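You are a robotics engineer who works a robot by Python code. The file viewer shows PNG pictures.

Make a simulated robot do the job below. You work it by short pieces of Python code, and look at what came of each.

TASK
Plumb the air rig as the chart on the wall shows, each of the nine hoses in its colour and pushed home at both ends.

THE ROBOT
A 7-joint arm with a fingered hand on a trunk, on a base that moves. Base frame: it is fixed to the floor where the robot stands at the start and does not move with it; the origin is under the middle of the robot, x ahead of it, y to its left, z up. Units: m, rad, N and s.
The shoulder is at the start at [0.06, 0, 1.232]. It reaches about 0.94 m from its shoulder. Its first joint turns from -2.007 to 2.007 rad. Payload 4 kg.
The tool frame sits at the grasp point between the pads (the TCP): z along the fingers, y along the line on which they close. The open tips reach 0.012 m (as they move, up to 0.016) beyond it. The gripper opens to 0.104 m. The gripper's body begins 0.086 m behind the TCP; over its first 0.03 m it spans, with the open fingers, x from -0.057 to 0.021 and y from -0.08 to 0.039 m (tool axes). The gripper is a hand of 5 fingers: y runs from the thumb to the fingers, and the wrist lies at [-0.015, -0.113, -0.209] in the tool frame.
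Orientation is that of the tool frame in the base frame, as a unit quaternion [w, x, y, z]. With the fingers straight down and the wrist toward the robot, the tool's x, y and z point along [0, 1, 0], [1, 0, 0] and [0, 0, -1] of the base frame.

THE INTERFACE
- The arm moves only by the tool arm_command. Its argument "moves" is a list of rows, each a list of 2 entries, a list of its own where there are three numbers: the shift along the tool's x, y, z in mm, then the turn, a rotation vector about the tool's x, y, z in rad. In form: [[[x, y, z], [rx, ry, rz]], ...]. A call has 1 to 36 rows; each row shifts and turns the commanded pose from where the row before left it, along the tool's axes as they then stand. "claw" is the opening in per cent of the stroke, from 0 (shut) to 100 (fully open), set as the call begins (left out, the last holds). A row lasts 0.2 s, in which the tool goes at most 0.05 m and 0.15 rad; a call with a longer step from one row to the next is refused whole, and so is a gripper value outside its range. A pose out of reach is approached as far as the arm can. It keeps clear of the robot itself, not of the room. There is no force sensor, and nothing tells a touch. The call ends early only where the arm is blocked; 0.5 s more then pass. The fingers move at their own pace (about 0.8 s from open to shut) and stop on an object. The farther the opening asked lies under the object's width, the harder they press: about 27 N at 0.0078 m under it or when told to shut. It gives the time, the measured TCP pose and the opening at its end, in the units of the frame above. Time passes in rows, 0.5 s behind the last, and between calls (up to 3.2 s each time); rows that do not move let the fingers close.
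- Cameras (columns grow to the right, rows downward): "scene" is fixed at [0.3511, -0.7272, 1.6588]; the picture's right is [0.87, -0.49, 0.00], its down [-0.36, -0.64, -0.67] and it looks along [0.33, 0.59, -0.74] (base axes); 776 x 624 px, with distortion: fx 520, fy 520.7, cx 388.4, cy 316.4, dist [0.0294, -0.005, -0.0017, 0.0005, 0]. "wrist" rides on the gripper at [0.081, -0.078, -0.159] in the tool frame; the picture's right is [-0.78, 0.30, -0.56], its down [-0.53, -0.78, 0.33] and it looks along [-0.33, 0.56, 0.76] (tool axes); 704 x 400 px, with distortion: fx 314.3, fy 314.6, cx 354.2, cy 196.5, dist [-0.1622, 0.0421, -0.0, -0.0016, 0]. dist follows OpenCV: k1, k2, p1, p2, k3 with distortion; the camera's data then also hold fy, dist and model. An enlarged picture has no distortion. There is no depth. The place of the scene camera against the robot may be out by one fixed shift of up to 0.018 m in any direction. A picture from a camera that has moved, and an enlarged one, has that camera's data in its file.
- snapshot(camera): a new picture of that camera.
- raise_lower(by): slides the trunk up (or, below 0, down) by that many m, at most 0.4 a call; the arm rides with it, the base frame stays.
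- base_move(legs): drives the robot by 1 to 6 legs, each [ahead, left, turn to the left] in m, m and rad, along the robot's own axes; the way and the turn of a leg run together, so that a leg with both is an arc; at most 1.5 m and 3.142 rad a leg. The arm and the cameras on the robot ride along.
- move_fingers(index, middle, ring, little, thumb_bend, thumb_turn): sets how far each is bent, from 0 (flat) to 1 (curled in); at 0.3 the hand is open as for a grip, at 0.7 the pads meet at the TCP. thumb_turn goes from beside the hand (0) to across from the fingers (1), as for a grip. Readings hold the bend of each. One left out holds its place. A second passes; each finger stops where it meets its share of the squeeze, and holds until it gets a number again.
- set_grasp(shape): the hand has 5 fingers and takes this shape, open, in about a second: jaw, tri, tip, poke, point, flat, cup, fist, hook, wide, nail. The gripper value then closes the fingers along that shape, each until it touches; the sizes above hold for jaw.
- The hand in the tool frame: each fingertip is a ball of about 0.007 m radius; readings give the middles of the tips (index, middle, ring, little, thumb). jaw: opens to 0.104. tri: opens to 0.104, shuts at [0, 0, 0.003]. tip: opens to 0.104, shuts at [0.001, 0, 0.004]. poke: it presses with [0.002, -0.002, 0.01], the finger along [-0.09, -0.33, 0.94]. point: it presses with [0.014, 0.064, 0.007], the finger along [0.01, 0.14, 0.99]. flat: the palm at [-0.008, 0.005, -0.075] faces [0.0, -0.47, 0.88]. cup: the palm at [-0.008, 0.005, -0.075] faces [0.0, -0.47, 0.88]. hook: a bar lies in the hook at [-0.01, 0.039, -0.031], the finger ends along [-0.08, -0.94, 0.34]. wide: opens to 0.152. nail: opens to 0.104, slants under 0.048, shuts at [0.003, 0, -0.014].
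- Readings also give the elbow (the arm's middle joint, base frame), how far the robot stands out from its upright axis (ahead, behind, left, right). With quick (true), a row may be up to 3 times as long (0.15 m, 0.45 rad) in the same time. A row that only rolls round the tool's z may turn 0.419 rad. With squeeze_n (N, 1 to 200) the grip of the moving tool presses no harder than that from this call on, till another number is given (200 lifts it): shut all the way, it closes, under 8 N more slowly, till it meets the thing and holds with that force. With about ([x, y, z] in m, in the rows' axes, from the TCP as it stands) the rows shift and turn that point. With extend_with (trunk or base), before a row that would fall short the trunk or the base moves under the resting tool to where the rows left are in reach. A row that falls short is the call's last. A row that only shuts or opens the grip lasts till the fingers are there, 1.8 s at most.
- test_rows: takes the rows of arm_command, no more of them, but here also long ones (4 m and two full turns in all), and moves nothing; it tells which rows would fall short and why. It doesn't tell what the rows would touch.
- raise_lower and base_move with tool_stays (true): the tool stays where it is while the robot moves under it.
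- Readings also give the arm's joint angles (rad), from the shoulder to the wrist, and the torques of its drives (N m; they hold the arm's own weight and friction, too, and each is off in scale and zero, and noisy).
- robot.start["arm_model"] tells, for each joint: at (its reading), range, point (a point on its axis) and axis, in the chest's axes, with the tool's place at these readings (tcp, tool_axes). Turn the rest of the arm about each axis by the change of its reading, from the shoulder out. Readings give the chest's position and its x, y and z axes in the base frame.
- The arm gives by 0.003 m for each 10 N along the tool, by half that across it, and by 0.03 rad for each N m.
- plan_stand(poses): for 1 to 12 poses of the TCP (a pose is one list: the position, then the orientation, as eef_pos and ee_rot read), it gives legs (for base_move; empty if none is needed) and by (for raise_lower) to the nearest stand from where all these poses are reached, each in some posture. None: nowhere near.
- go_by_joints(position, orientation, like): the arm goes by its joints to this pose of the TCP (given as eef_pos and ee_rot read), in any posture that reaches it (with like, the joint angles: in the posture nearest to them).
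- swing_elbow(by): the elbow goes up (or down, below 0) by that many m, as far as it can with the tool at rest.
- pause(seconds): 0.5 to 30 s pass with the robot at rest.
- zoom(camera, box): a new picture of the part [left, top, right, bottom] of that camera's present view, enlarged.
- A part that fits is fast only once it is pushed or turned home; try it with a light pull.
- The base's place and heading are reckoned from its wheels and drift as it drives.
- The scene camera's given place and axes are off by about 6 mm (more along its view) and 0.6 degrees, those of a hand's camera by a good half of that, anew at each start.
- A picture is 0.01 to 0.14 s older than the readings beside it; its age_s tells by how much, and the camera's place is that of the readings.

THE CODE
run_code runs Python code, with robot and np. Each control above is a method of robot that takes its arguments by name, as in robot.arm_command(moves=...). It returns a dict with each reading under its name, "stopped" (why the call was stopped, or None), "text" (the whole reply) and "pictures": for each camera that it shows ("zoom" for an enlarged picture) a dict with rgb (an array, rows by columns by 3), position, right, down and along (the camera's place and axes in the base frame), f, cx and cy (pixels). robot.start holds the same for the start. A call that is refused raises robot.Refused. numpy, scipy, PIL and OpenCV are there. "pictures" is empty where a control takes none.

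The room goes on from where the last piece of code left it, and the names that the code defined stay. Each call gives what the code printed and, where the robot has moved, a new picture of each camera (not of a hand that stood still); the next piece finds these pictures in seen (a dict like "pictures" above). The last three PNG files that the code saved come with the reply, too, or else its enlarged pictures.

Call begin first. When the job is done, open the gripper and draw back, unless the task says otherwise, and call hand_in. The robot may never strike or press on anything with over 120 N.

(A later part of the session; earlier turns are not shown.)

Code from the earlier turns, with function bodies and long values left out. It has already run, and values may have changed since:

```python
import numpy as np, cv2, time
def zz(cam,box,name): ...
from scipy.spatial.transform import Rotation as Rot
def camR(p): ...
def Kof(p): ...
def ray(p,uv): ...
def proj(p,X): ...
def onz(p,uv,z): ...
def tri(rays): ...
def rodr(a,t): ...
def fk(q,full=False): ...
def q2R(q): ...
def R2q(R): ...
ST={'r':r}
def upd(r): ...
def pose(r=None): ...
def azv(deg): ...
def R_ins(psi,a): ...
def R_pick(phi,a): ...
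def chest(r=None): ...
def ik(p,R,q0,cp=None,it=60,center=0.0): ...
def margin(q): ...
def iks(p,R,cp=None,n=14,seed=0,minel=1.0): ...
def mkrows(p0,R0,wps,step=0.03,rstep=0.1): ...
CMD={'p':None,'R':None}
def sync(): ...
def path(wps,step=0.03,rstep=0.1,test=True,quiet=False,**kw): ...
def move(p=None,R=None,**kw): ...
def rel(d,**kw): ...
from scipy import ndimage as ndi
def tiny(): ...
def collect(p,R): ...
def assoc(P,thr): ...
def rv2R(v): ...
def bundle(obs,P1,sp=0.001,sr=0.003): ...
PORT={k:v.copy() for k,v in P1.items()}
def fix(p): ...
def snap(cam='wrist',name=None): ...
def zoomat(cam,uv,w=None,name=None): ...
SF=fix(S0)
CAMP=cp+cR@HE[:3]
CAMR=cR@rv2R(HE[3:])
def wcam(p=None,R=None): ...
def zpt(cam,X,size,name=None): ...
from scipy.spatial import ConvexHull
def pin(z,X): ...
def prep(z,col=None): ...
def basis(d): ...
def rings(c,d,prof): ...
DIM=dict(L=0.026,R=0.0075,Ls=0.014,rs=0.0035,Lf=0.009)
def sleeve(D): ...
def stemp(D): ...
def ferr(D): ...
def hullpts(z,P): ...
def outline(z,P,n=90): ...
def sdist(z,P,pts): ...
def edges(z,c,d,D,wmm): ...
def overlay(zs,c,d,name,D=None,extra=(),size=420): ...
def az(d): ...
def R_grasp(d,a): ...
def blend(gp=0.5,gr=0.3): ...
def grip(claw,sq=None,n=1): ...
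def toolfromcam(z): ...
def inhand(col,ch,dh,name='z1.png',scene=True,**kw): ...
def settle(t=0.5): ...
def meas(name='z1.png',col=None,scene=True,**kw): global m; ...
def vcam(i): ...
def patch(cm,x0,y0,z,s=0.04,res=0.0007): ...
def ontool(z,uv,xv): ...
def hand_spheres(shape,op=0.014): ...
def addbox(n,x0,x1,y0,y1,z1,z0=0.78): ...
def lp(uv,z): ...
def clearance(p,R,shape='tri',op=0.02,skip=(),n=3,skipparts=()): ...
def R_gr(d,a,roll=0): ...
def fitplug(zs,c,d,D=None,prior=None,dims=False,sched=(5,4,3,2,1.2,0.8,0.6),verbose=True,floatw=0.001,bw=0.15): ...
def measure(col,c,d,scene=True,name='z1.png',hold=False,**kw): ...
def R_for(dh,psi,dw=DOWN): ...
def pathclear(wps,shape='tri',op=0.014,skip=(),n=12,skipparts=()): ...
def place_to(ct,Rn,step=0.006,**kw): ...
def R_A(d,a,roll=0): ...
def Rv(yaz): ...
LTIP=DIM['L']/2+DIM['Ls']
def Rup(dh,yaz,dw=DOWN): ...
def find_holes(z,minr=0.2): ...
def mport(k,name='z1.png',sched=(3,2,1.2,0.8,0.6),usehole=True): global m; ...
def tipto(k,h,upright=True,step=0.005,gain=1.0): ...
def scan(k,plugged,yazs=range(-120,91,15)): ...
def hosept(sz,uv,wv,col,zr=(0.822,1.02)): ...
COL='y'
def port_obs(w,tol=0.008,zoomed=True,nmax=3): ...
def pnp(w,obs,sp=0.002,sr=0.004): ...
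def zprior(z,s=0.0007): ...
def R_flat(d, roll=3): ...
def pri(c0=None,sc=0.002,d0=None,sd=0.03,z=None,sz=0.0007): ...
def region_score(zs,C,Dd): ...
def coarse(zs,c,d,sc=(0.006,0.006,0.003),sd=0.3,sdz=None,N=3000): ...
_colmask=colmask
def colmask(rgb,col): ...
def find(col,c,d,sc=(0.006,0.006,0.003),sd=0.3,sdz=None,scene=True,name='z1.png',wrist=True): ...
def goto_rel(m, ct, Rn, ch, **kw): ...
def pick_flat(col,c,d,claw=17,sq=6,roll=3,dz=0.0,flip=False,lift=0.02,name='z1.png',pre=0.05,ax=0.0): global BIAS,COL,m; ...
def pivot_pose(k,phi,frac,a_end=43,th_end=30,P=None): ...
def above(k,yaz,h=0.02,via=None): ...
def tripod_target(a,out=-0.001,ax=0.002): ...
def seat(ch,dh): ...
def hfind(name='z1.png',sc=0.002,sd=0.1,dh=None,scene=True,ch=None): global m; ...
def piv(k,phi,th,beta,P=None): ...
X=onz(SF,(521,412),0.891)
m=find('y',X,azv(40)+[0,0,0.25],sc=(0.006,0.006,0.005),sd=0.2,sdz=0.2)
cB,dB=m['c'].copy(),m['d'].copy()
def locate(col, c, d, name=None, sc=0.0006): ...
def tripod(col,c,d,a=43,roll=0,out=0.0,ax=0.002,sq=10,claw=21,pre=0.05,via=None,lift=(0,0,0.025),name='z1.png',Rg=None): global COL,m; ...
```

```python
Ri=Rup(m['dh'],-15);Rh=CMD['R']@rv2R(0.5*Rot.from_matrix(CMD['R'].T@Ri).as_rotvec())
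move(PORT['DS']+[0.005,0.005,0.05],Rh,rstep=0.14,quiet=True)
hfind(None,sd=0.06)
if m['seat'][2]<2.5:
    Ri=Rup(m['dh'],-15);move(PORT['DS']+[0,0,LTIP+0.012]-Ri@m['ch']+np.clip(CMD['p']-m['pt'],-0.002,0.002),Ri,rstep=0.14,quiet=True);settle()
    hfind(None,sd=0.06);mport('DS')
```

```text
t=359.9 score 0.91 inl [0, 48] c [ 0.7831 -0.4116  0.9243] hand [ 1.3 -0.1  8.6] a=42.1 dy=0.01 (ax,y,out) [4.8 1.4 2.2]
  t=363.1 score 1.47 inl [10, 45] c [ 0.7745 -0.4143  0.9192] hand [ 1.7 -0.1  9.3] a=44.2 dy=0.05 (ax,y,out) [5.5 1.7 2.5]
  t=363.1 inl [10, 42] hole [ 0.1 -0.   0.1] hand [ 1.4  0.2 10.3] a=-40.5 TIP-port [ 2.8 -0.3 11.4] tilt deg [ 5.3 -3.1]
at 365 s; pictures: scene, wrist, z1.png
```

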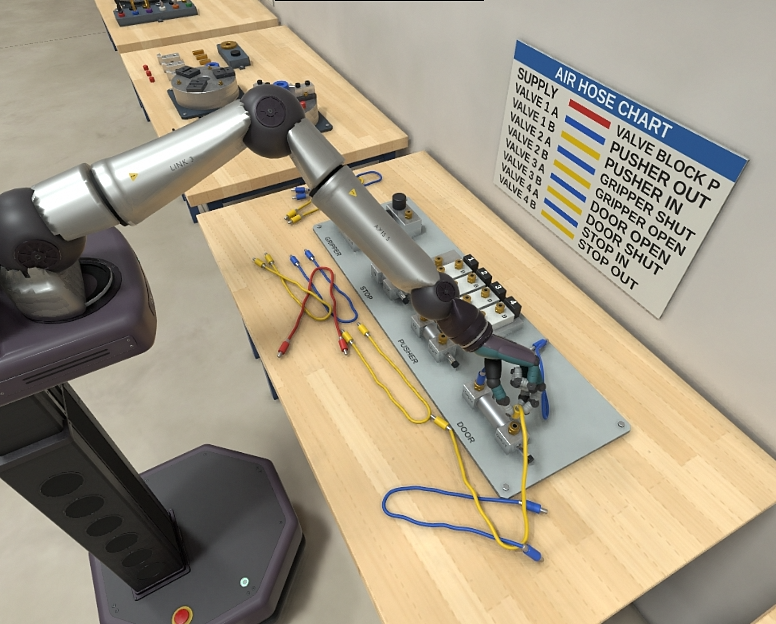

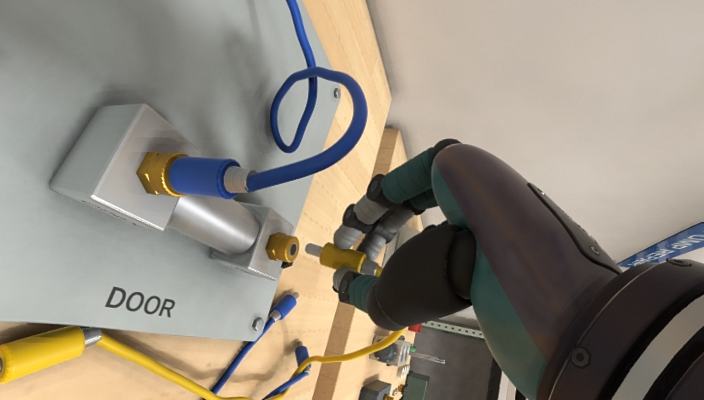

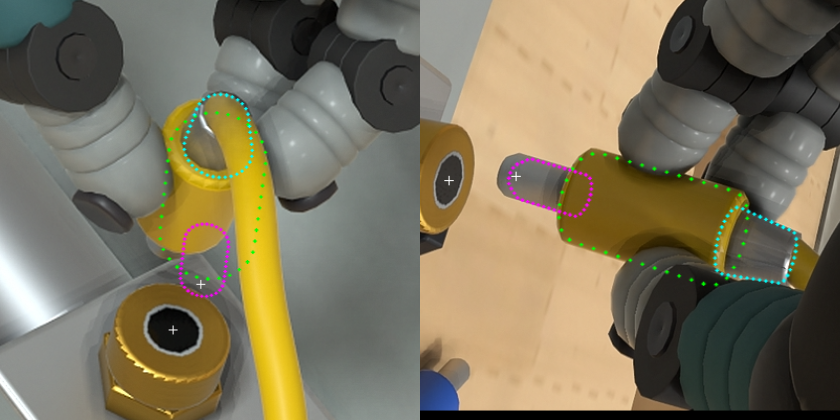

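```python
m=find('y',m['c']+[-0.001,0.002,0],[-0.05,0.2,-1],sc=0.003,sd=0.2)
print((m['c']+m['d']*LTIP-PORT['DS'])*1000,m['d'],ST['r']['fingertips'])
```

```text
t=363.1 score 1.49 inl [16, 37] c [ 0.7749 -0.4139  0.9186] az 74 pitch -71 | hand [ 2.7 -0.1 10. ] a=-61.0 dy=0.02
[ 3.1441 10.2061 12.5207] [ 0.0918  0.3104 -0.9462] [[0.008, 0.01, 0.0043], [-0.0088, 0.0105, 0.0042], [-0.0255, -0.0048, -0.0657], [-0.0375, -0.0058, -0.0707], [-0.0015, -0.0138, 0.0025]]
at 368 s; pictures: z1.png
```

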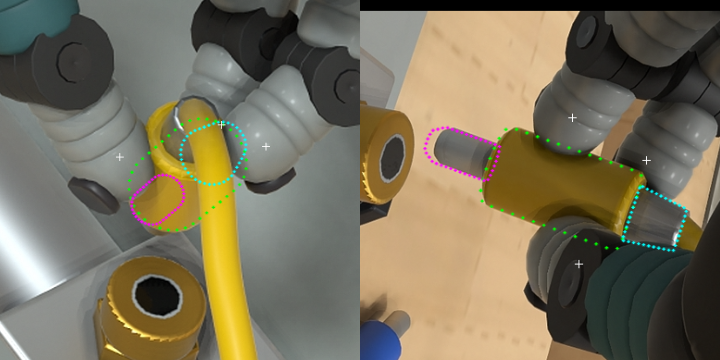

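```python
def crop2ray(z,c,d,uv,size=360):
    mm=pin(z,c+0.004*d);ppm=z['f']/((c-z['position'])@z['_R'][:,2])/1000;s=size/(64*ppm)
    return ray(z,(np.array(uv)-size/2)/s+mm)
zs,zw=m['Z'];F,e=tri([crop2ray(zs,m['c'],m['d'],(196,112)),crop2ray(zw,m['c'],m['d'],(318,226))])
Fr,e2=tri([crop2ray(zs,m['c'],m['d'],(165,203)),crop2ray(zw,m['c'],m['d'],(132,163))])
d0=(Fr-F)/np.linalg.norm(Fr-F);c0=F+d0*0.0221;print(e,e2,np.linalg.norm(Fr-F),d0)
def quality(Z,c,d,q):
    s=0
    for z in Z:
        P=np.array([c+d*t for t in (0.021,0.023,-0.018,-0.02)]);v=c-z['position'];cs=abs(v@d)/np.linalg.norm(v)
        if cs<0.6:
            uv=pin(z,P);s+=4*(ndi.map_coordinates(z['_m'],[uv[:,1],uv[:,0]],order=1,cval=-1)>0).sum()
    return sum(q)-s
def multifit(Z,c,d,prior,n=8,sc=0.0015,sd=0.09,sched=(2.5,1.5,1.0,0.6),floatw=0.001):
    rs=np.random.RandomState(1);best=None
    for i in range(n):
        c1=c+(rs.randn(3)*sc if i else 0);d1=d+(rs.randn(3)*sd if i else 0)
        c2,d2,q=fitplug(Z,c1,d1,sched=sched,bw=0.2,verbose=False,prior=prior,floatw=floatw)
        s=quality(Z,c2,d2,q)-0.5*np.sum(np.array(prior(c2,d2))**2)
        if best is None or s>best[0]: best=(s,c2,d2,q,[z['position'].copy() for z in Z])
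    for z,p in zip(Z,best[4]): z['position']=p
    return best[1:4]
def mport(k,name='z1.png',usehole=True,n=5,sd=0.12):
    global m
    P=PORT[k];pm,Rm=pose();c=pm+Rm@m['ch'];d=Rm@m['dh'];mid=(c+P)/2
    zw=prep(zpt('wrist',mid,0.11),COL);zs=prep(zpt('scene',mid,0.12),COL)
    uv=pin(zw,P);dep=(P-zw['position'])@zw['_R'][:,2];ppm=zw['f']/dep/1000
    hs=[h for h in find_holes(zw) if np.linalg.norm(h[0]-uv)<5*ppm and abs(h[1]/ppm-9.2)<1.5] if usehole else []
    sh=None
    if hs:
        sh=zw['_R']@np.r_[(uv-hs[0][0])/ppm/1000,0];zw['position']=zw['position']+sh;zw['exact']=True
    pt,Rt=toolfromcam(zw);c=pt+Rt@m['ch'];d=Rt@m['dh']
    c,d,q=multifit([zs,zw],c,d,pri(c.copy(),0.0025,d.copy(),sd),n=n)
    pt,Rt=toolfromcam(zw);ch=Rt.T@(c-pt);dh=Rt.T@d;tip=c+d*LTIP
    m=dict(c=c,d=d,ch=ch,dh=dh,pt=pt,Rt=Rt,q=q,Z=[zs,zw],tip=tip,hole=sh is not None,seat=seat(ch,dh),a=np.degrees(np.arctan2(dh[0],dh[2])),err=(tip-P)*1000)
    print('  t=%.1f inl'%ST['r']['t'],q,'hole',None if sh is None else np.round(sh*1000,1),'a=%.1f dy=%.2f'%(m['a'],dh[1]),'seat',m['seat'],'TIP',np.round(m['err'],1),'tilt',np.round(np.degrees(d[:2]),1))
    if name: overlay([zs,zw],c,d,name,extra=[P,tip],size=360)
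    return m
c1,d1,q=multifit([zs,zw],c0,d0,pri(c0,0.002,d0,0.1));print(c1,d1,q)
pt,Rt=toolfromcam(zw);m['ch']=Rt.T@(c1-pt);m['dh']=Rt.T@d1
mport('DS','z1.png')
if min(m['q'])>=22:
    tipto('DS',0.004);mport('DS','z2.png')
    if min(m['q'])>=22 and np.linalg.norm(m['err'][:2])>0.7:
        tipto('DS',0.003,upright=False);mport('DS','z2.png')
    if min(m['q'])>=22 and np.linalg.norm(m['err'][:2])<1.2:
        rel([-m['err'][0]/1000,-m['err'][1]/1000,-(m['err'][2]+6)/1000],step=0.003,test=False,quiet=True);settle();mport('DS','z3.png',usehole=False)
```

```text
[0.0002249293605183115, 0.00022492936051804417] [0.000573666276276877, 0.0005736662762766542] 0.035870031703433274 [ 0.0997  0.0793 -0.9919]
[ 0.7741 -0.412   0.9192] [ 0.1347  0.0878 -0.987 ] [29, 44]
  t=363.1 inl [29, 47] hole [0.1 0.  0.1] a=54.9 dy=0.09 seat [5.9 0.8 2.2] TIP [ 3.4  8.3 11.8] tilt [ 7.9 10.9]
  t=377.0 inl [17, 0] hole None a=50.8 dy=0.25 seat [ 5.3 -2.9 -0.5] TIP [ 1.4 -0.2  3.9] tilt [ 7.8 -6.4]
at 377 s; pictures: scene, wrist, z1.png, z2.png
```

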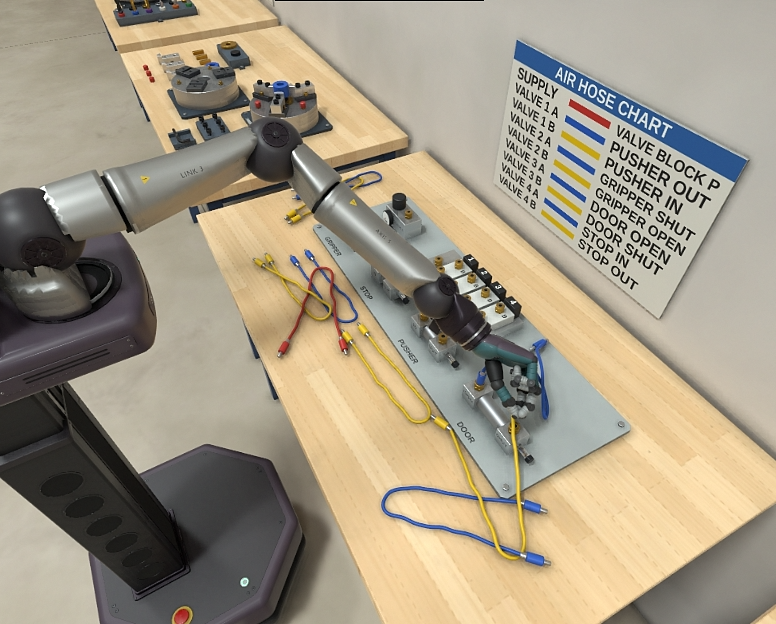

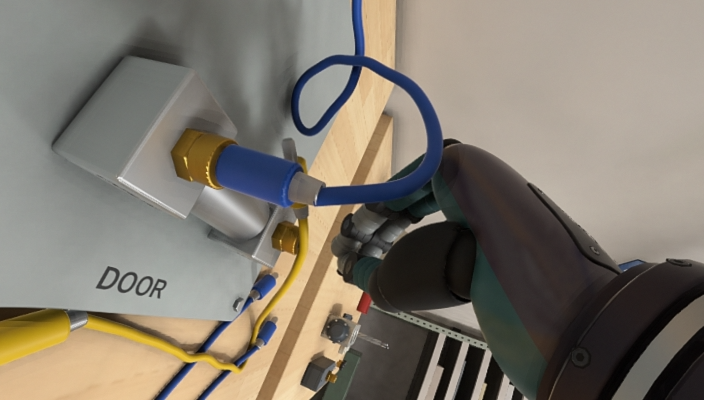

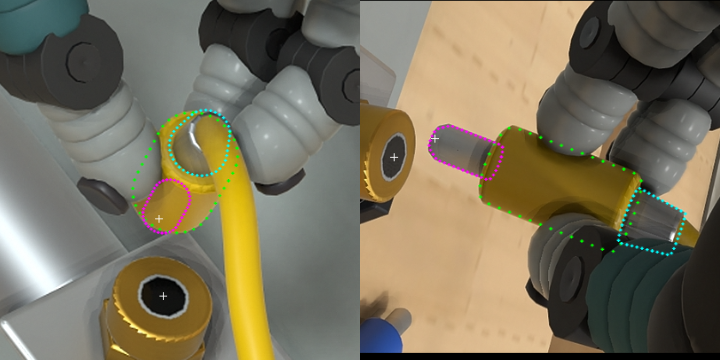

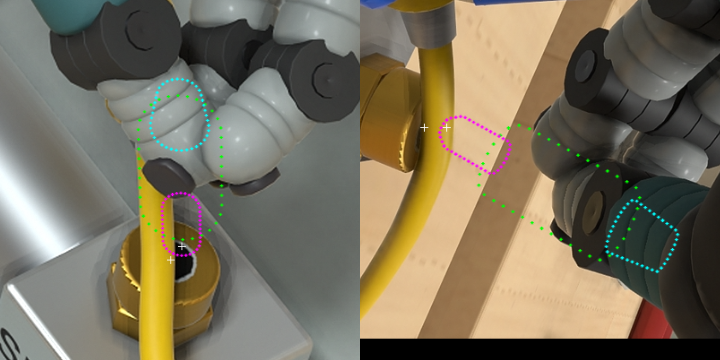

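```python
rel([0,0.01,0.06],step=0.015,quiet=True,claw=22)
move([0.80,-0.35,0.99],R_A(azv(45),80),rstep=0.14);settle()
zz('scene',[440,360,600,490],'z1.png');z=zz('scene',[430,470,580,590],'z2.png')
for nm,zq in (('scene',m['Z'][0]),('wrist',m['Z'][1])):
    im=zq['rgb'].astype(float);hsv=cv2.cvtColor(zq['rgb'],cv2.COLOR_RGB2HSV);sel=(hsv[...,1]>170)&(hsv[...,0]>12)&(hsv[...,0]<35)&(hsv[...,2]>50)
    print(nm,np.histogram((im[...,1]/im[...,0].clip(1))[sel],bins=np.arange(0.56,0.92,0.02))[0])
```

```text
at [ 0.8004 -0.3494  0.9905] err mm [0.4 0.6 0.5] rad [ 0.     0.003 -0.003] open 0.0233
scene [   0    0    2    4    7   31   27  122  648 1789 2324  370  530 6229 5660  290    0]
wrist [   4    8   27  166  975  638  739 1136 2792 4680 3039 2376 2952 1015    0    0    0]
at 381 s; pictures: scene, wrist, z1.png, z2.png
```

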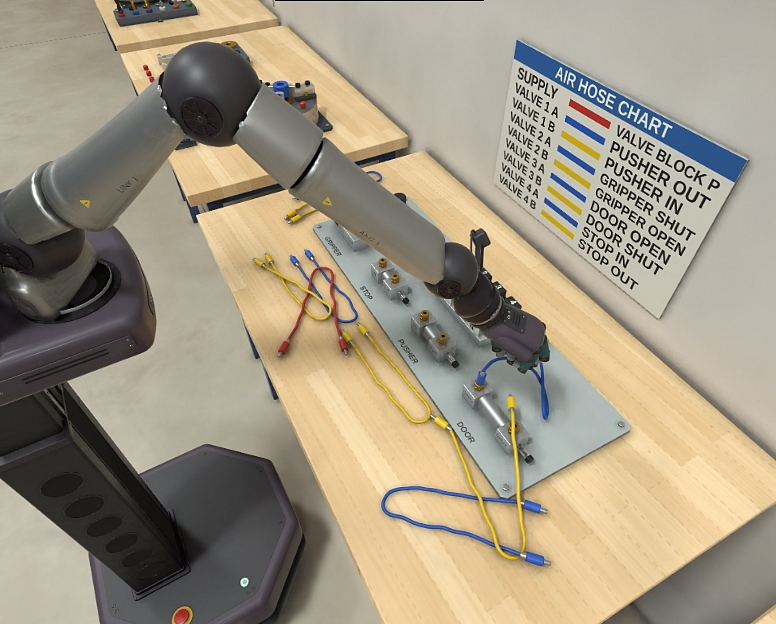

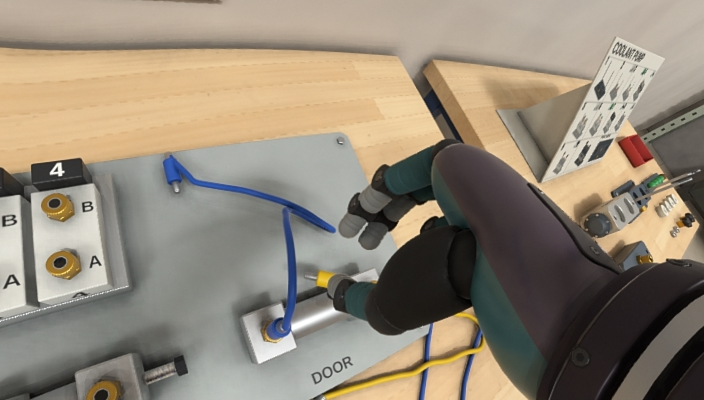

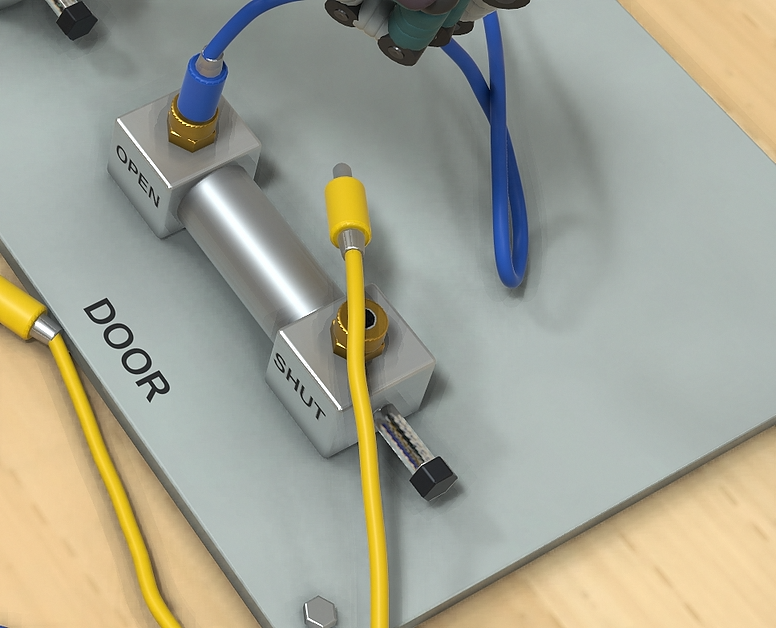

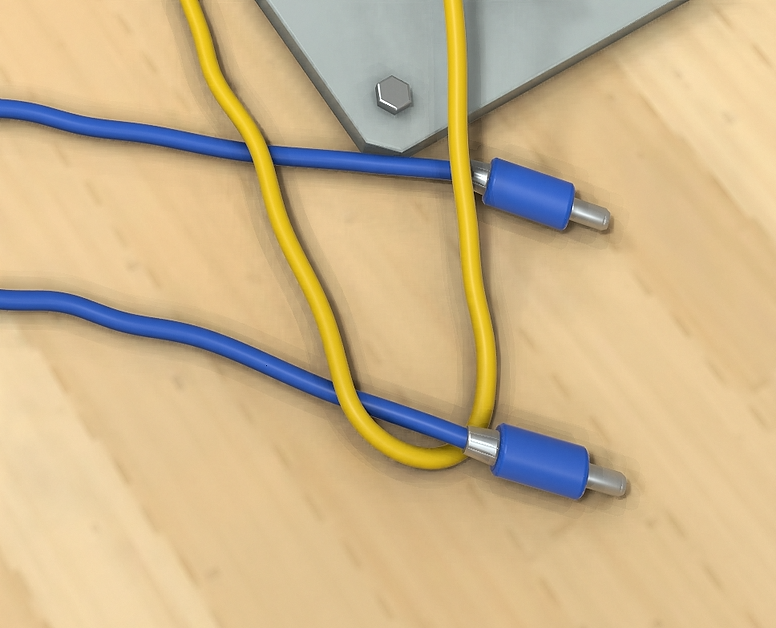

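```python
def colmask(rgb,col):
    if col!='y': return _colmask(rgb,col)
    im=cv2.GaussianBlur(rgb,(0,0),0.8).astype(np.float32)+1;R,G,B=im[...,0],im[...,1],im[...,2]
    th=0.79 if rgb.shape[1]==776 else 0.70
    m_=np.minimum(((G-B)/G-0.62)*5,(G/R-th)*14)
    m_=np.minimum(m_,(im.max(2)-22)/30)
    return cv2.morphologyEx(np.clip(m_,-1,1),cv2.MORPH_CLOSE,np.ones((5,5),np.uint8))
move([0.815,-0.345,0.97],R_A(azv(60),80),quiet=True);settle()
X=onz(SF,(511,402),0.885)
m=find('y',X,azv(60),sc=(0.006,0.006,0.005),sd=0.2,sdz=0.2)
cB,dB=m['c'].copy(),m['d'].copy()
for a in (40,45,50):
    for roll in (-15,0,15):
        Rg=R_A(dB,a,roll);pg=cB-Rg@tripod_target(a,-0.001,0.001);print(a,roll,clearance(pg,Rg,'tri',0.02,n=3))
```

```text
t=383.6 score 0.96 inl [68, 0] c [ 0.7973 -0.3788  0.8816] az 55 pitch -10 | hand [-54.5   2.9  81. ] a=-70.8 dy=0.08
40 -15 [(1.8, 'ttip', 'door'), (3.9, 'rdip', 'DS'), (6.1, 'lpip', 'DS')]
40 0 [(4.1, 'rdip', 'DS'), (4.5, 'lpip', 'DS'), (5.4, 'rpip', 'DS')]
40 15 [(2.6, 'rpip', 'DS'), (3.3, 'lpip', 'DS'), (3.9, 'rdip', 'DS')]
45 -15 [(1.8, 'ttip', 'door'), (7.7, 'rdip', 'DS'), (8.8, 'lpip', 'DS')]
45 0 [(6.2, 'ttip', 'door'), (7.0, 'lpip', 'DS'), (8.0, 'rpip', 'DS')]
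45 15 [(4.8, 'rpip', 'DS'), (5.3, 'lpip', 'DS'), (5.4, 'mtip', 'door')]
50 -15 [(1.8, 'ttip', 'door'), (11.4, 'rdip', 'DS'), (12.3, 'lpip', 'DS')]
50 0 [(6.2, 'ttip', 'door'), (9.7, 'mtip', 'door'), (10.4, 'lpip', 'DS')]
50 15 [(5.5, 'mtip', 'door'), (7.5, 'rpip', 'DS'), (8.3, 'lpip', 'DS')]
at 384 s; pictures: scene, wrist, z1.png
```

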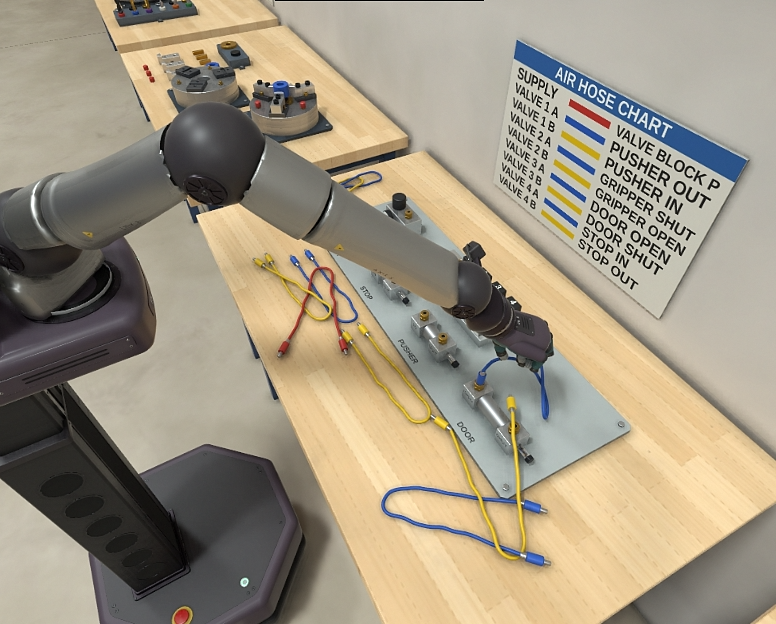

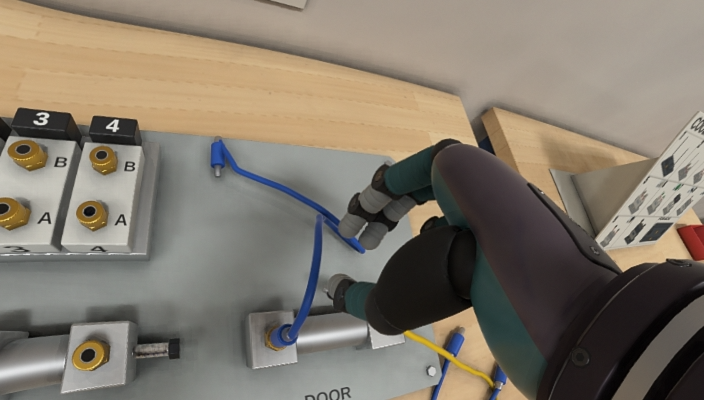

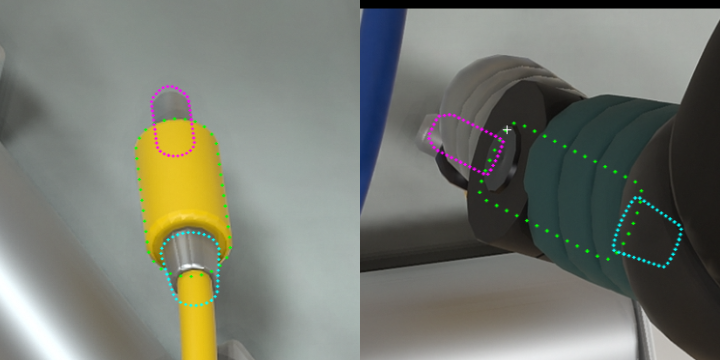

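```python
def look_pos(X,R,dist=0.26,uv=(235,205)):
    v=np.array([(uv[0]-354.2)/314.3,(uv[1]-196.5)/314.6,1]);v/=np.linalg.norm(v)
    return np.array(X)-R@(CAMP+CAMR@v*dist)
def find(col,c,d,sc=(0.006,0.006,0.003),sd=0.3,sdz=None,scene=True,name='z1.png',wrist=True,n=1):
    c=np.array(c,float);Z=[]
    if isinstance(scene,dict): Z.append(prep(scene,col))
    elif scene: Z.append(prep(zpt('scene',c,0.12),col))
    if wrist: Z.append(prep(zpt('wrist',c,0.11),col))
    c1,d1,s=coarse(Z,c,d,sc,sd,sdz);c0=c;d0=np.array(d)/np.linalg.norm(d);scv=np.array(sc)*np.ones(3);sdv=np.array([sd,sd,sdz or sd])
    c,d,q=multifit(Z,c1,d1,lambda cc,dd:np.r_[(cc-c0)/scv*1.5,(dd-d0)/sdv*1.5],n=n,sched=(2,1.2,0.8,0.6))
    out=dict(c=c,d=d,q=q,Z=Z);txt='  t=%.1f score %.2f inl %s c %s az %.0f pitch %.0f'%(ST['r']['t'],s,q,np.round(c,4),az(d),np.degrees(np.arcsin(d[2])));ex=[]
    if wrist:
        pt,Rt=toolfromcam(Z[-1]);ch=Rt.T@(c-pt);dh=Rt.T@d;out.update(pt=pt,Rt=Rt,ch=ch,dh=dh)
        txt+=' | hand %s a=%.1f dy=%.2f'%(np.round(ch*1000,1),np.degrees(np.arctan2(dh[0],dh[2])),dh[1])
        ft=np.array(ST['r']['fingertips']);ex=[pt+Rt@ft[i] for i in (0,1,4)]
    print(txt)
    if name: overlay(Z,c,d,name,extra=ex,size=360)
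    return out
zsc=zpt('scene',cB,0.12)
R_=R_A(azv(55),75);p_=look_pos(cB,R_,0.27);print(p_,clearance(p_,R_))
move(p_,R_,quiet=True);settle()
m=find('y',cB,dB,sc=0.004,sd=0.15,scene=zsc,n=3);cB,dB=m['c'].copy(),m['d'].copy()
```

```text
[ 0.7205 -0.4353  0.9518] [(67.7, 'itip', 'DS'), (71.8, 'mtip', 'DS'), (73.7, 'idip', 'DS')]
  t=385.7 score 1.98 inl [72, 73] c [ 0.7989 -0.3776  0.879 ] az 55 pitch -12 | hand [70.5 30.2 92.8] a=63.3 dy=-0.00
at 386 s; pictures: scene, wrist, z1.png
```

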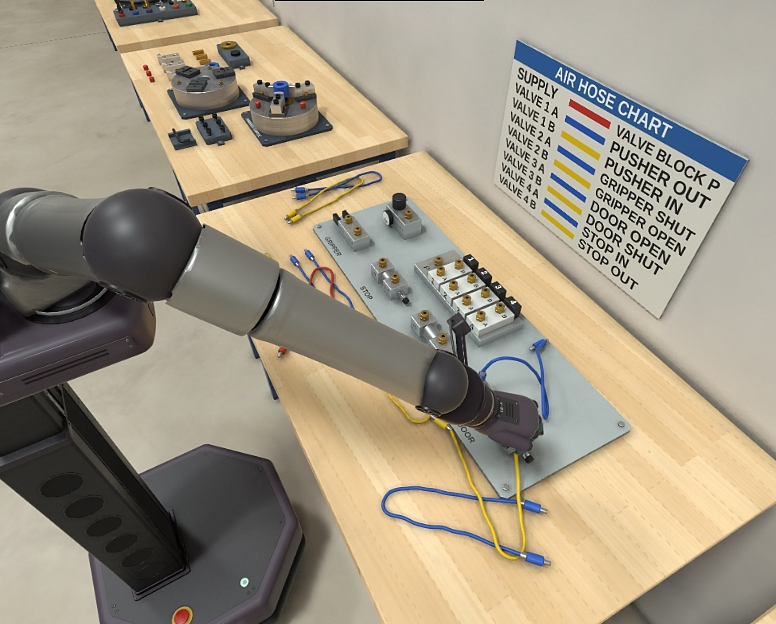

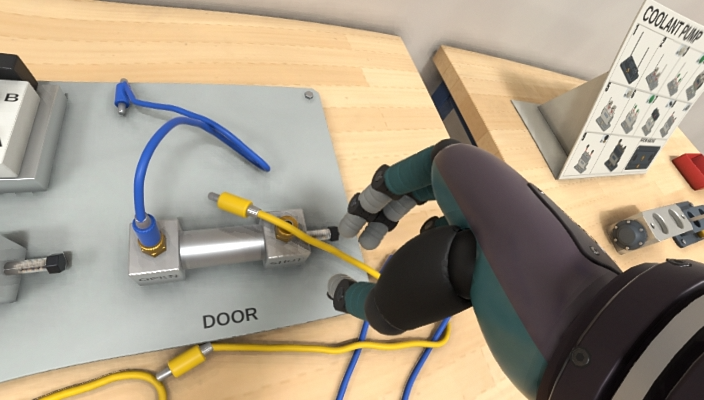

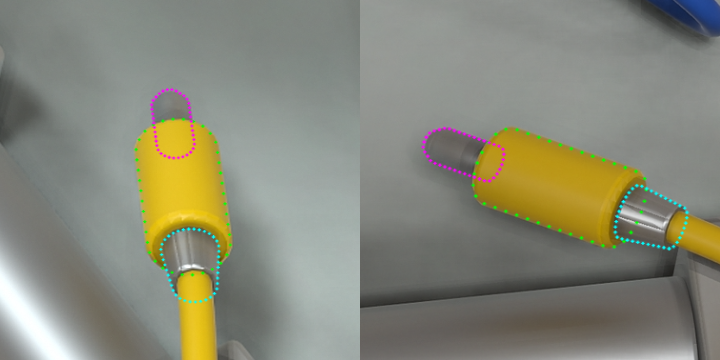

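```python
def tripod(col,c,d,a=43,roll=0,out=-0.001,ax=0.001,close=(5.5,14),claw=21,pre=0.05,via=None,lift=(0,0,0.02),name='z1.png',Rg=None):
    global m,COL
    COL=col
    if Rg is None: Rg=R_A(d,a,roll)
    tg=tripod_target(a,out,ax)+[0,0.001,0];pg=c-Rg@tg;nv=Rg@np.array([-np.cos(np.radians(a)),0,np.sin(np.radians(a))])
    wps=(via or [])+[(pg-nv*pre,Rg),(pg-nv*0.018,Rg,0.012)];print(' clear',pathclear(wps+[(pg,Rg)],op=0.021))
    path(wps,claw=claw,rstep=0.14,quiet=True);settle()
    m=locate(col,c,d)
    rel(m['Rt']@(m['ch']-tg),step=0.006,test=False,quiet=True);settle()
    for i in range(2):
        m=locate(col,c,d);e=m['Rt']@(m['ch']-tg)
        if np.linalg.norm(m['shift'])>0.004 or m['q'][0]<15: raise RuntimeError('plug moved?')
        if np.linalg.norm(e)<0.0008: break
        rel(e,test=False,quiet=True);settle()
    grip(close[0],sq=close[1])
    if lift is not None: rel(lift,step=0.008,test=False,quiet=True)
    settle();hfind(name,ch=tg,dh=Rg.T@d,sd=0.08);print('  tips',np.round(np.array(ST['r']['fingertips'])*1000,1).tolist(),ST['r']['opening'])
tripod('y',cB,dB,44,5,out=-0.0012)
settle(4);hfind(None,sd=0.06);tiny()
```

```text
clear [(38.9, 'ttip', 'DOhose', 1.0), (18.1, 'lpip', 'DS', 1.0), (3.9, 'lpip', 'DS', 1.0)]
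  t=388.0 locate score 0.91 inl [40] shift [-0.1  0.5 -0.3] hand [-11.8  -0.2  14.2] a=44.1 dy=-0.01
  t=389.6 locate score 1.00 inl [71] shift [-0.4  0.5 -0.6] hand [0.3 1.9 4.2] a=43.2 dy=-0.00
  t=390.6 locate score 0.99 inl [71] shift [1.2 0.4 0.1] hand [2.3 1.1 3.2] a=43.2 dy=-0.00
  t=394.7 score 0.91 inl [0, 41] c [ 0.7984 -0.3766  0.8978] hand [1.2 2.  3.9] a=42.2 dy=-0.00 (ax,y,out) [ 1.2  1.4 -0.9]
  tips [[8.5, 13.2, 3.0], [-8.9, 11.4, 3.4], [-24.7, -4.1, -66.7], [-36.7, -4.3, -71.3], [1.7, -11.1, 2.8]] 0.0106
  t=398.7 score 0.91 inl [0, 40] c [ 0.7982 -0.3767  0.8975] hand [0.8 1.8 4. ] a=41.1 dy=-0.01 (ax,y,out) [ 1.   1.4 -0.6]
at 399 s; pictures: scene, wrist, z1.png, none.png
```

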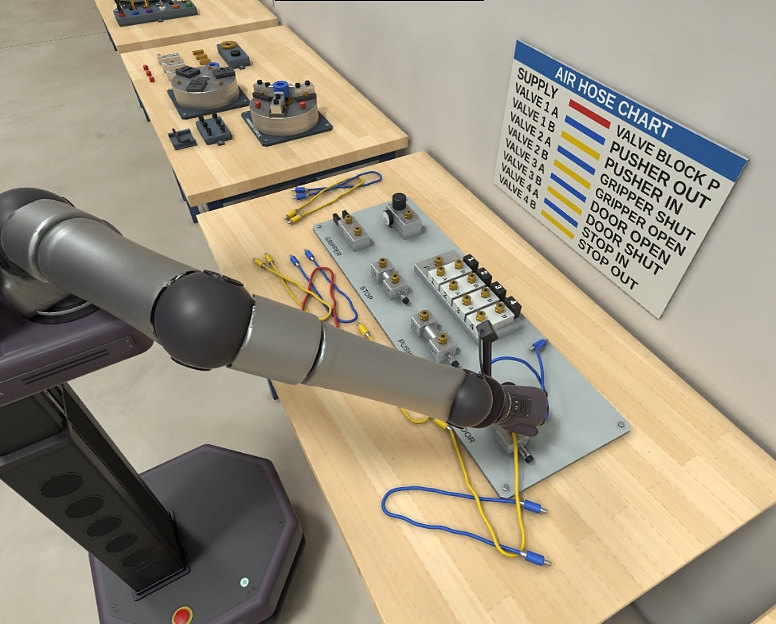

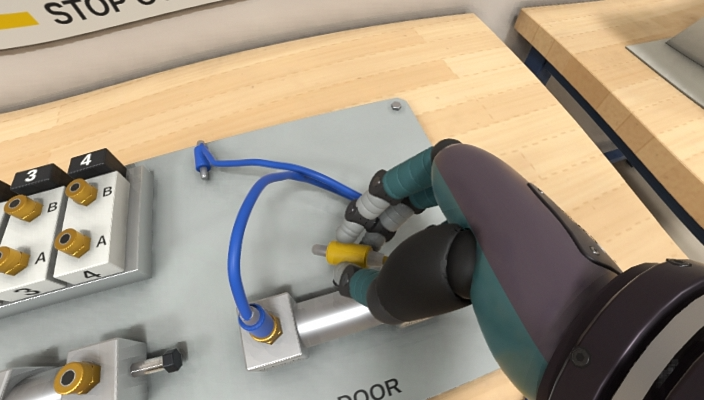

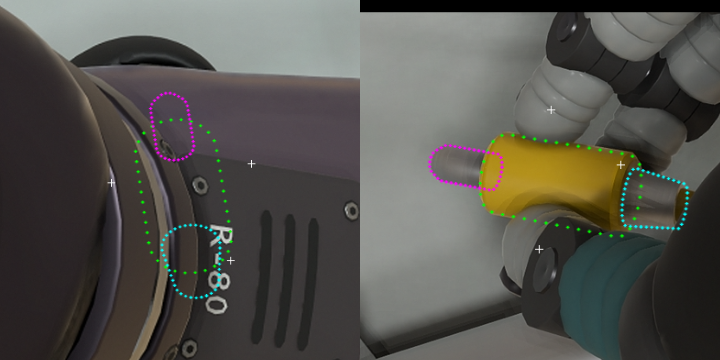

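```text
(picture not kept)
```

```python
def ok(): return min(m['q'])>=18 and abs(m['seat'][2])<3
def align(k,h=0.004):
    for i in range(4):
        if not ok(): raise RuntimeError('poor fit')
        if i and np.linalg.norm(m['err'][:2])<0.7 and np.linalg.norm(m['d'][:2])<0.06: return
        tipto(k,h,upright=np.linalg.norm(m['d'][:2])>0.035);mport(k,'z2.png',n=3,sd=0.06)
    if np.linalg.norm(m['err'][:2])>1.2: raise RuntimeError('not aligned')
def enter(k):
    e=m['err']/1000;rel([-e[0]*0.7,-e[1]*0.7,-e[2]-0.0065],step=0.003,test=False,quiet=True);settle();mport(k,'z3.png',usehole=False,n=2,sd=0.06)
above('DS',-10,h=0.012)
mport('DS','z1.png',n=4)
align('DS');enter('DS')
```

```text
clear [(22.2, 'mtip', 'DS', 0.08), (27.9, 'itip', 'DS', 1.0)]
  t=402.6 inl [23, 48] hole [-0.3  0.2 -0.9] a=40.9 dy=0.02 seat [ 2.4  1.9 -0.7] TIP [ 1.  -0.3 12.6] tilt [ 1.9 -0.7]
  t=406.9 inl [16, 46] hole None a=42.5 dy=0.04 seat [ 3.1  1.8 -1.6] TIP [2.3 1.  3. ] tilt [3.1 0.9]
Traceback (most recent call last):
  File "code90", line 13, in <module>
    align('DS');enter('DS')
    ~~~~~^^^^^^
  File "code90", line 5, in align
    if not ok(): raise RuntimeError('poor fit')
                 ^^^^^^^^^^^^^^^^^^^^^^^^^^^^^^
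RuntimeError: poor fit
at 407 s; pictures: scene, wrist, z1.png, z2.png
```

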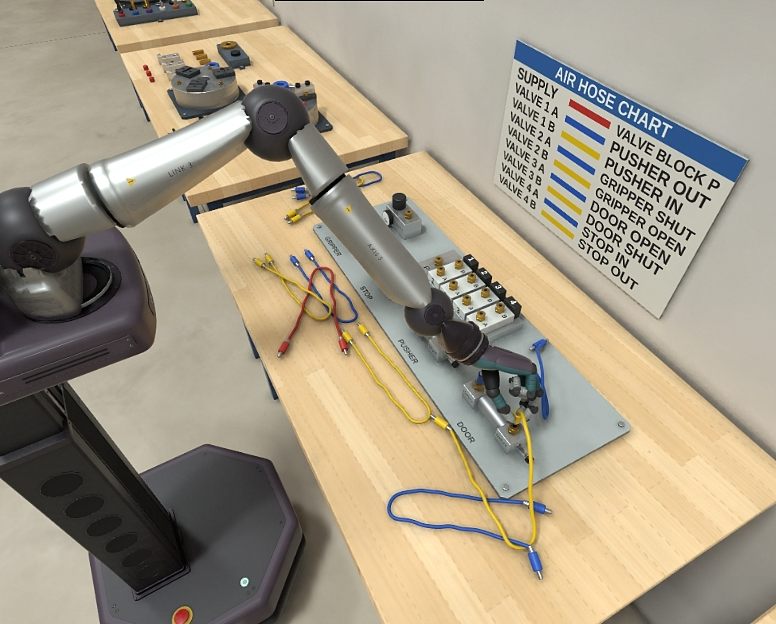

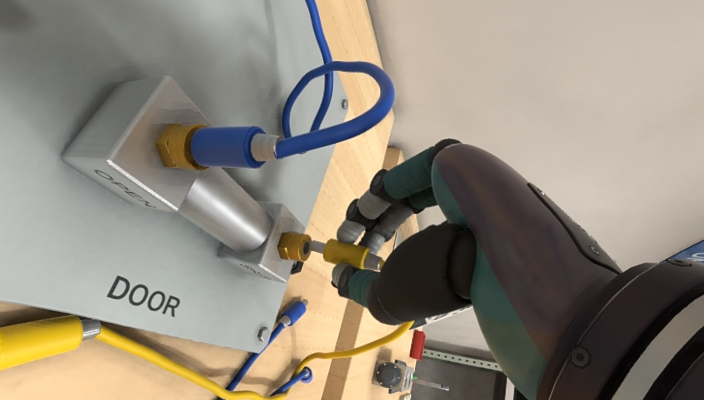

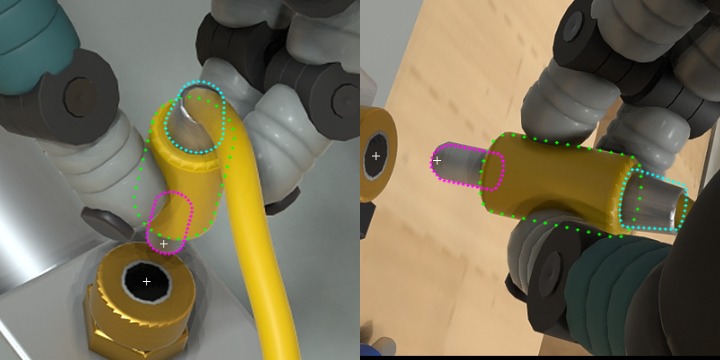

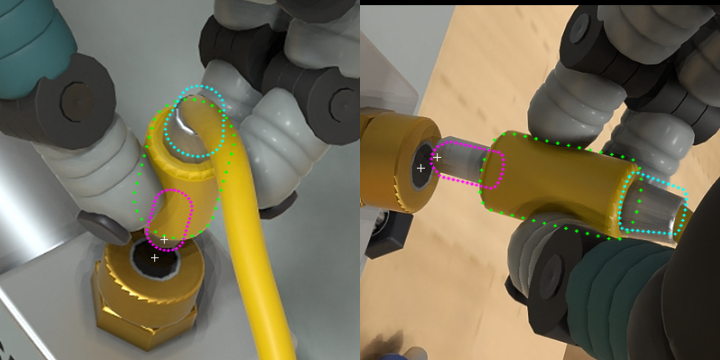

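```python
DIM.update(rs=0.00345)
def stemp(D):
    L=D['L']/2;return [(L,D['rs']),(L+D['Ls']-0.0019,D['rs']),(L+D['Ls'],D['rs']-0.0012)]
TH=np.linspace(0,2*np.pi,40,endpoint=False)
def medges(z,c,d,D,wmm):
    if '_g' not in z: z['_g']=cv2.GaussianBlur(cv2.cvtColor(z['rgb'],cv2.COLOR_RGB2LAB).astype(np.float32)*np.array([0.6,1.5,1.5],np.float32),(0,0),1.0)
    ppm=z['f']/((c-z['position'])@z['_R'][:,2])/1000;rear=(c-z['position'])@d>0;Ps=rings(c,d,sleeve(D));out=[]
    for prof,front in((stemp(D),not rear),(ferr(D),rear)):
        p,nn=outline(z,rings(c,d,prof),36);keep=np.ones(len(p),bool)
        if not front: keep=sdist(z,Ps,p)>0.7*ppm
        w=max(2.5,min(wmm,1.5)*ppm);ts=np.arange(-w,w+0.5,0.5);E=[]
        p,nn=p[keep],nn[keep]
        if len(p):
            S=p[:,None]+ts[None,:,None]*nn[:,None]
            v=np.stack([ndi.map_coordinates(z['_g'][...,k],[S[...,1],S[...,0]],order=1,mode='nearest') for k in range(3)],-1)
            g=np.linalg.norm(v[:,2:]-v[:,:-2],axis=-1);k=(g*(1-0.3*(ts[1:-1]/w)**2)).argmax(1)
            for i in range(len(p)):
                if g[i,k[i]]>2.5 and 0<k[i]<g.shape[1]-1: E.append(p[i]+ts[k[i]+1]*nn[i])
        out.append(np.array(E).reshape(-1,2))
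    return out
def fitplug(zs,c,d,D=None,prior=None,dims=False,sched=(5,4,3,2,1.2,0.8,0.6),verbose=True,floatw=0.001,bw=0.15):
    D=dict(D or DIM);c=np.array(c,float);d=np.array(d,float);d/=np.linalg.norm(d)
    fl=[i for i,z in enumerate(zs) if z['cam']=='wrist' and not z.get('exact')] if (floatw and len(zs)>1) else []
    offs=np.zeros((len(zs),3));bias=np.zeros(len(zs));nz=len(zs);profs=(sleeve(D),stemp(D),ferr(D))
    for z in zs: z.setdefault('pos0',np.array(z['position']));z['position']=z['pos0'].copy()
    def lin(z,P,pts):
        uv=pin(z,P);iv=ConvexHull(uv).vertices;H=uv[iv];E=np.roll(H,-1,0)-H;l=np.linalg.norm(E,axis=1);N=np.stack([E[:,1],-E[:,0]],1)/l[:,None]
        k=(pts@N.T-(H*N).sum(1)).argmax(1);t=np.clip(((pts-H[k])*E[k]).sum(1)/l[k]**2,0,1)[:,None]
        return P[iv[k]]*(1-t)+P[np.roll(iv,-1)[k]]*t,N[k]
    for w in sched:
        Es=[]
        for z in zs:
            e,ppm=edges(z,c,d,D,w);Es.append(([e]+medges(z,c,d,D,w),ppm))
        for it in range(3):
            u,v=basis(d);n=5+nz+3*len(fl);A=[];b=[];k=w/4
            for i,(z,(EE,ppm)) in enumerate(zip(zs,Es)):
                for j,e in enumerate(EE):
                    if len(e)==0: continue
                    X,N=lin(z,rings(c,d,profs[j]),e);r=((e-pin(z,X))*N).sum(1)/ppm-(bias[i] if j==0 else 0)
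                    Xc=(X-z['position'])@z['_R'];G=(np.c_[N,-(N*Xc[:,:2]).sum(1)/Xc[:,2]]*(z['f']/Xc[:,2])[:,None])@z['_R'].T/ppm/1000
                    J=np.zeros((len(e),n));J[:,:3]=G
                    for a_,t_ in((3,u),(4,v)): J[:,a_]=(G*np.cross(np.cross(d,t_),X-c)).sum(1)*50
                    if j==0: J[:,5+i]=1
                    if i in fl: J[:,5+nz+3*fl.index(i):8+nz+3*fl.index(i)]=-G
                    wt=1/np.sqrt(1+(r/k)**2)/0.35;A.append(J*wt[:,None]);b.append(r*wt)
            I=np.eye(n);A.append(I*0.15);b.append(np.zeros(n));A.append(I[5:5+nz]/bw);b.append(-bias/bw)
            if fl: A.append(I[5+nz:]*1e-3/floatw);b.append(-offs[fl].ravel()/floatw)
            if prior:
                r0=np.array(prior(c,d));J=np.zeros((len(r0),n))
                for a_ in range(3): J[:,a_]=(np.array(prior(c+I[a_,:3]*1e-4,d))-r0)*10
                for a_,t_ in((3,u),(4,v)): J[:,a_]=(np.array(prior(c,d+t_*0.005))-r0)*10
                A.append(J);b.append(-r0)
            x=np.linalg.lstsq(np.vstack(A),np.concatenate(b),rcond=None)[0]
            c=c+x[:3]*1e-3;d=d+(x[3]*u+x[4]*v)*0.05;d/=np.linalg.norm(d);bias=bias+x[5:5+nz]
            for j,i in enumerate(fl): offs[i]+=x[5+nz+3*j:8+nz+3*j]*1e-3;zs[i]['position']=zs[i]['pos0']+offs[i]
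    q=[]
    for z,b_ in zip(zs,bias):
        e,ppm=edges(z,c,d,D,0.6);s=int((np.abs(sdist(z,rings(c,d,profs[0]),e)/ppm-b_)<0.25).sum()) if len(e) else 0
        if s>=6:
            for j,e in enumerate(medges(z,c,d,D,1.0)): s+=int((np.abs(sdist(z,rings(c,d,profs[j+1]),e)/ppm)<0.25).sum()) if len(e) else 0
        q.append(s)
    if verbose: print('fit c',c,'d',np.round(d,3),'inl',q,'off',np.round(offs[fl]*1000,1).tolist(),'bias',np.round(bias,2))
    return c,d,q
t0=time.time();mport('DS','z1.png',n=6,sd=0.1);print(time.time()-t0)
```

```text
t=406.9 inl [58, 88] hole [0.3 0.1 0.1] a=35.7 dy=0.02 seat [ 2.5  2.3 -2.8] TIP [ 1.6 -1.5  3. ] tilt [ 1.  -5.6]
16.459017992019653
at 411 s; pictures: z1.png
```

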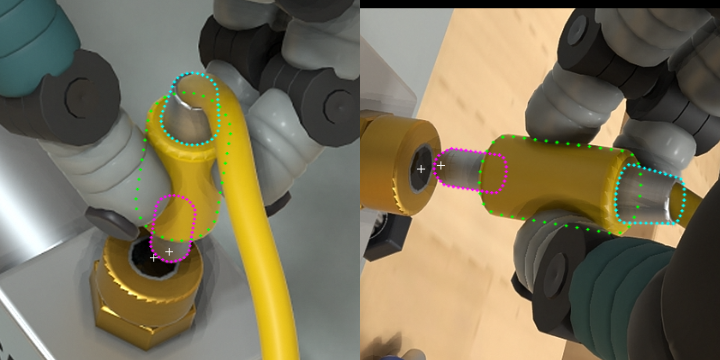

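```python
tipto('DS',0.0025);t0=time.time();mport('DS','z2.png',n=1,sd=0.1);print(time.time()-t0)
if min(m['q'])>30 and np.linalg.norm(m['err'][:2])<2.5:
    e=m['err']/1000
    path([(CMD['p']+[-e[0],-e[1],0],None,0.003),(CMD['p']+[-e[0],-e[1],-e[2]-0.0065],None,0.003)],test=False,quiet=True);settle();mport('DS','z3.png',usehole=False,n=1,sd=0.1)
```

```text
t=415.6 inl [46, 95] hole None a=39.4 dy=-0.08 seat [ 4.1  1.4 -4.6] TIP [-3.3  3.2  2.8] tilt [-5.1  4.4]
5.410000324249268
at 416 s; pictures: scene, wrist, z2.png
```

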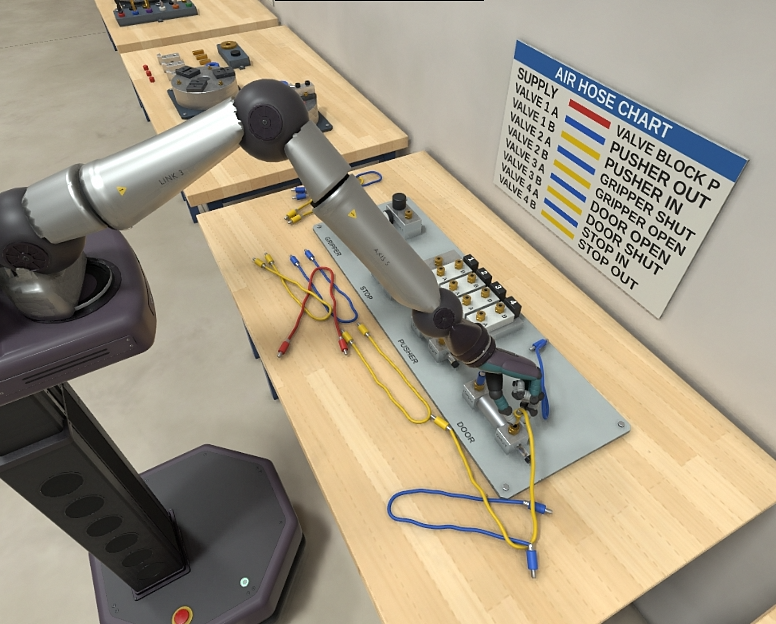

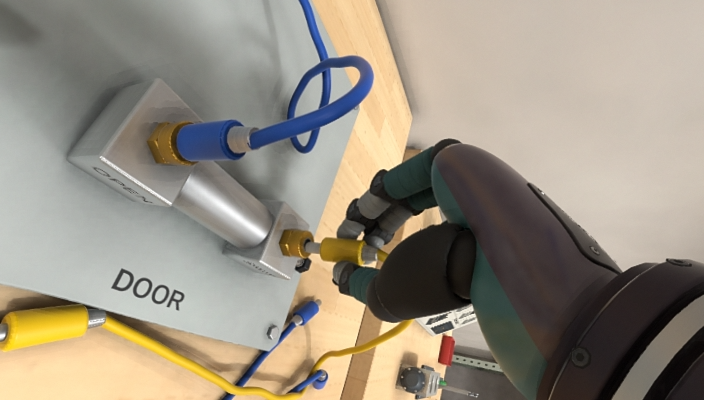

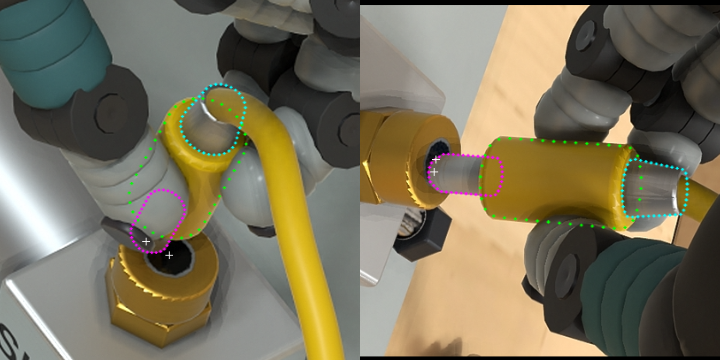

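```python
def align_enter(k,tries=4,h=0.0025,up=0.07):
    for i in range(tries):
        if min(m['q'])<25: raise RuntimeError('poor fit')
        if np.linalg.norm(m['err'][:2])<1.3 and np.linalg.norm(m['d'][:2])<0.13 and m['err'][2]<6:
            e=m['err']/1000
            path([(CMD['p']+[-e[0],-e[1],0],None,0.003),(CMD['p']+[-e[0],-e[1],-e[2]-0.0065],None,0.003)],test=False,quiet=True);settle();mport(k,'z3.png',usehole=False,n=1,sd=0.1);return
        tipto(k,h,upright=np.linalg.norm(m['d'][:2])>up);mport(k,'z2.png',n=1,sd=0.1)
    raise RuntimeError('not aligned')
mport('DS',None,n=1);align_enter('DS')
```

```text
t=415.6 inl [26, 76] hole None a=45.0 dy=-0.09 seat [ 5.2  1.2 -4.5] TIP [-2.8  6.8  2.7] tilt [-5.1  9.9]
  t=419.6 inl [5, 89] hole None a=48.2 dy=-0.12 seat [ 4.7  0.8 -6.5] TIP [0.5 2.3 2.6] tilt [-0.7  3.4]
Traceback (most recent call last):
  File "code93", line 10, in <module>
    mport('DS',None,n=1);align_enter('DS')
                         ~~~~~~~~~~~^^^^^^
  File "code93", line 4, in align_enter
    if min(m['q'])<25: raise RuntimeError('poor fit')
                       ^^^^^^^^^^^^^^^^^^^^^^^^^^^^^^
RuntimeError: poor fit
at 420 s; pictures: scene, wrist, z2.png
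```

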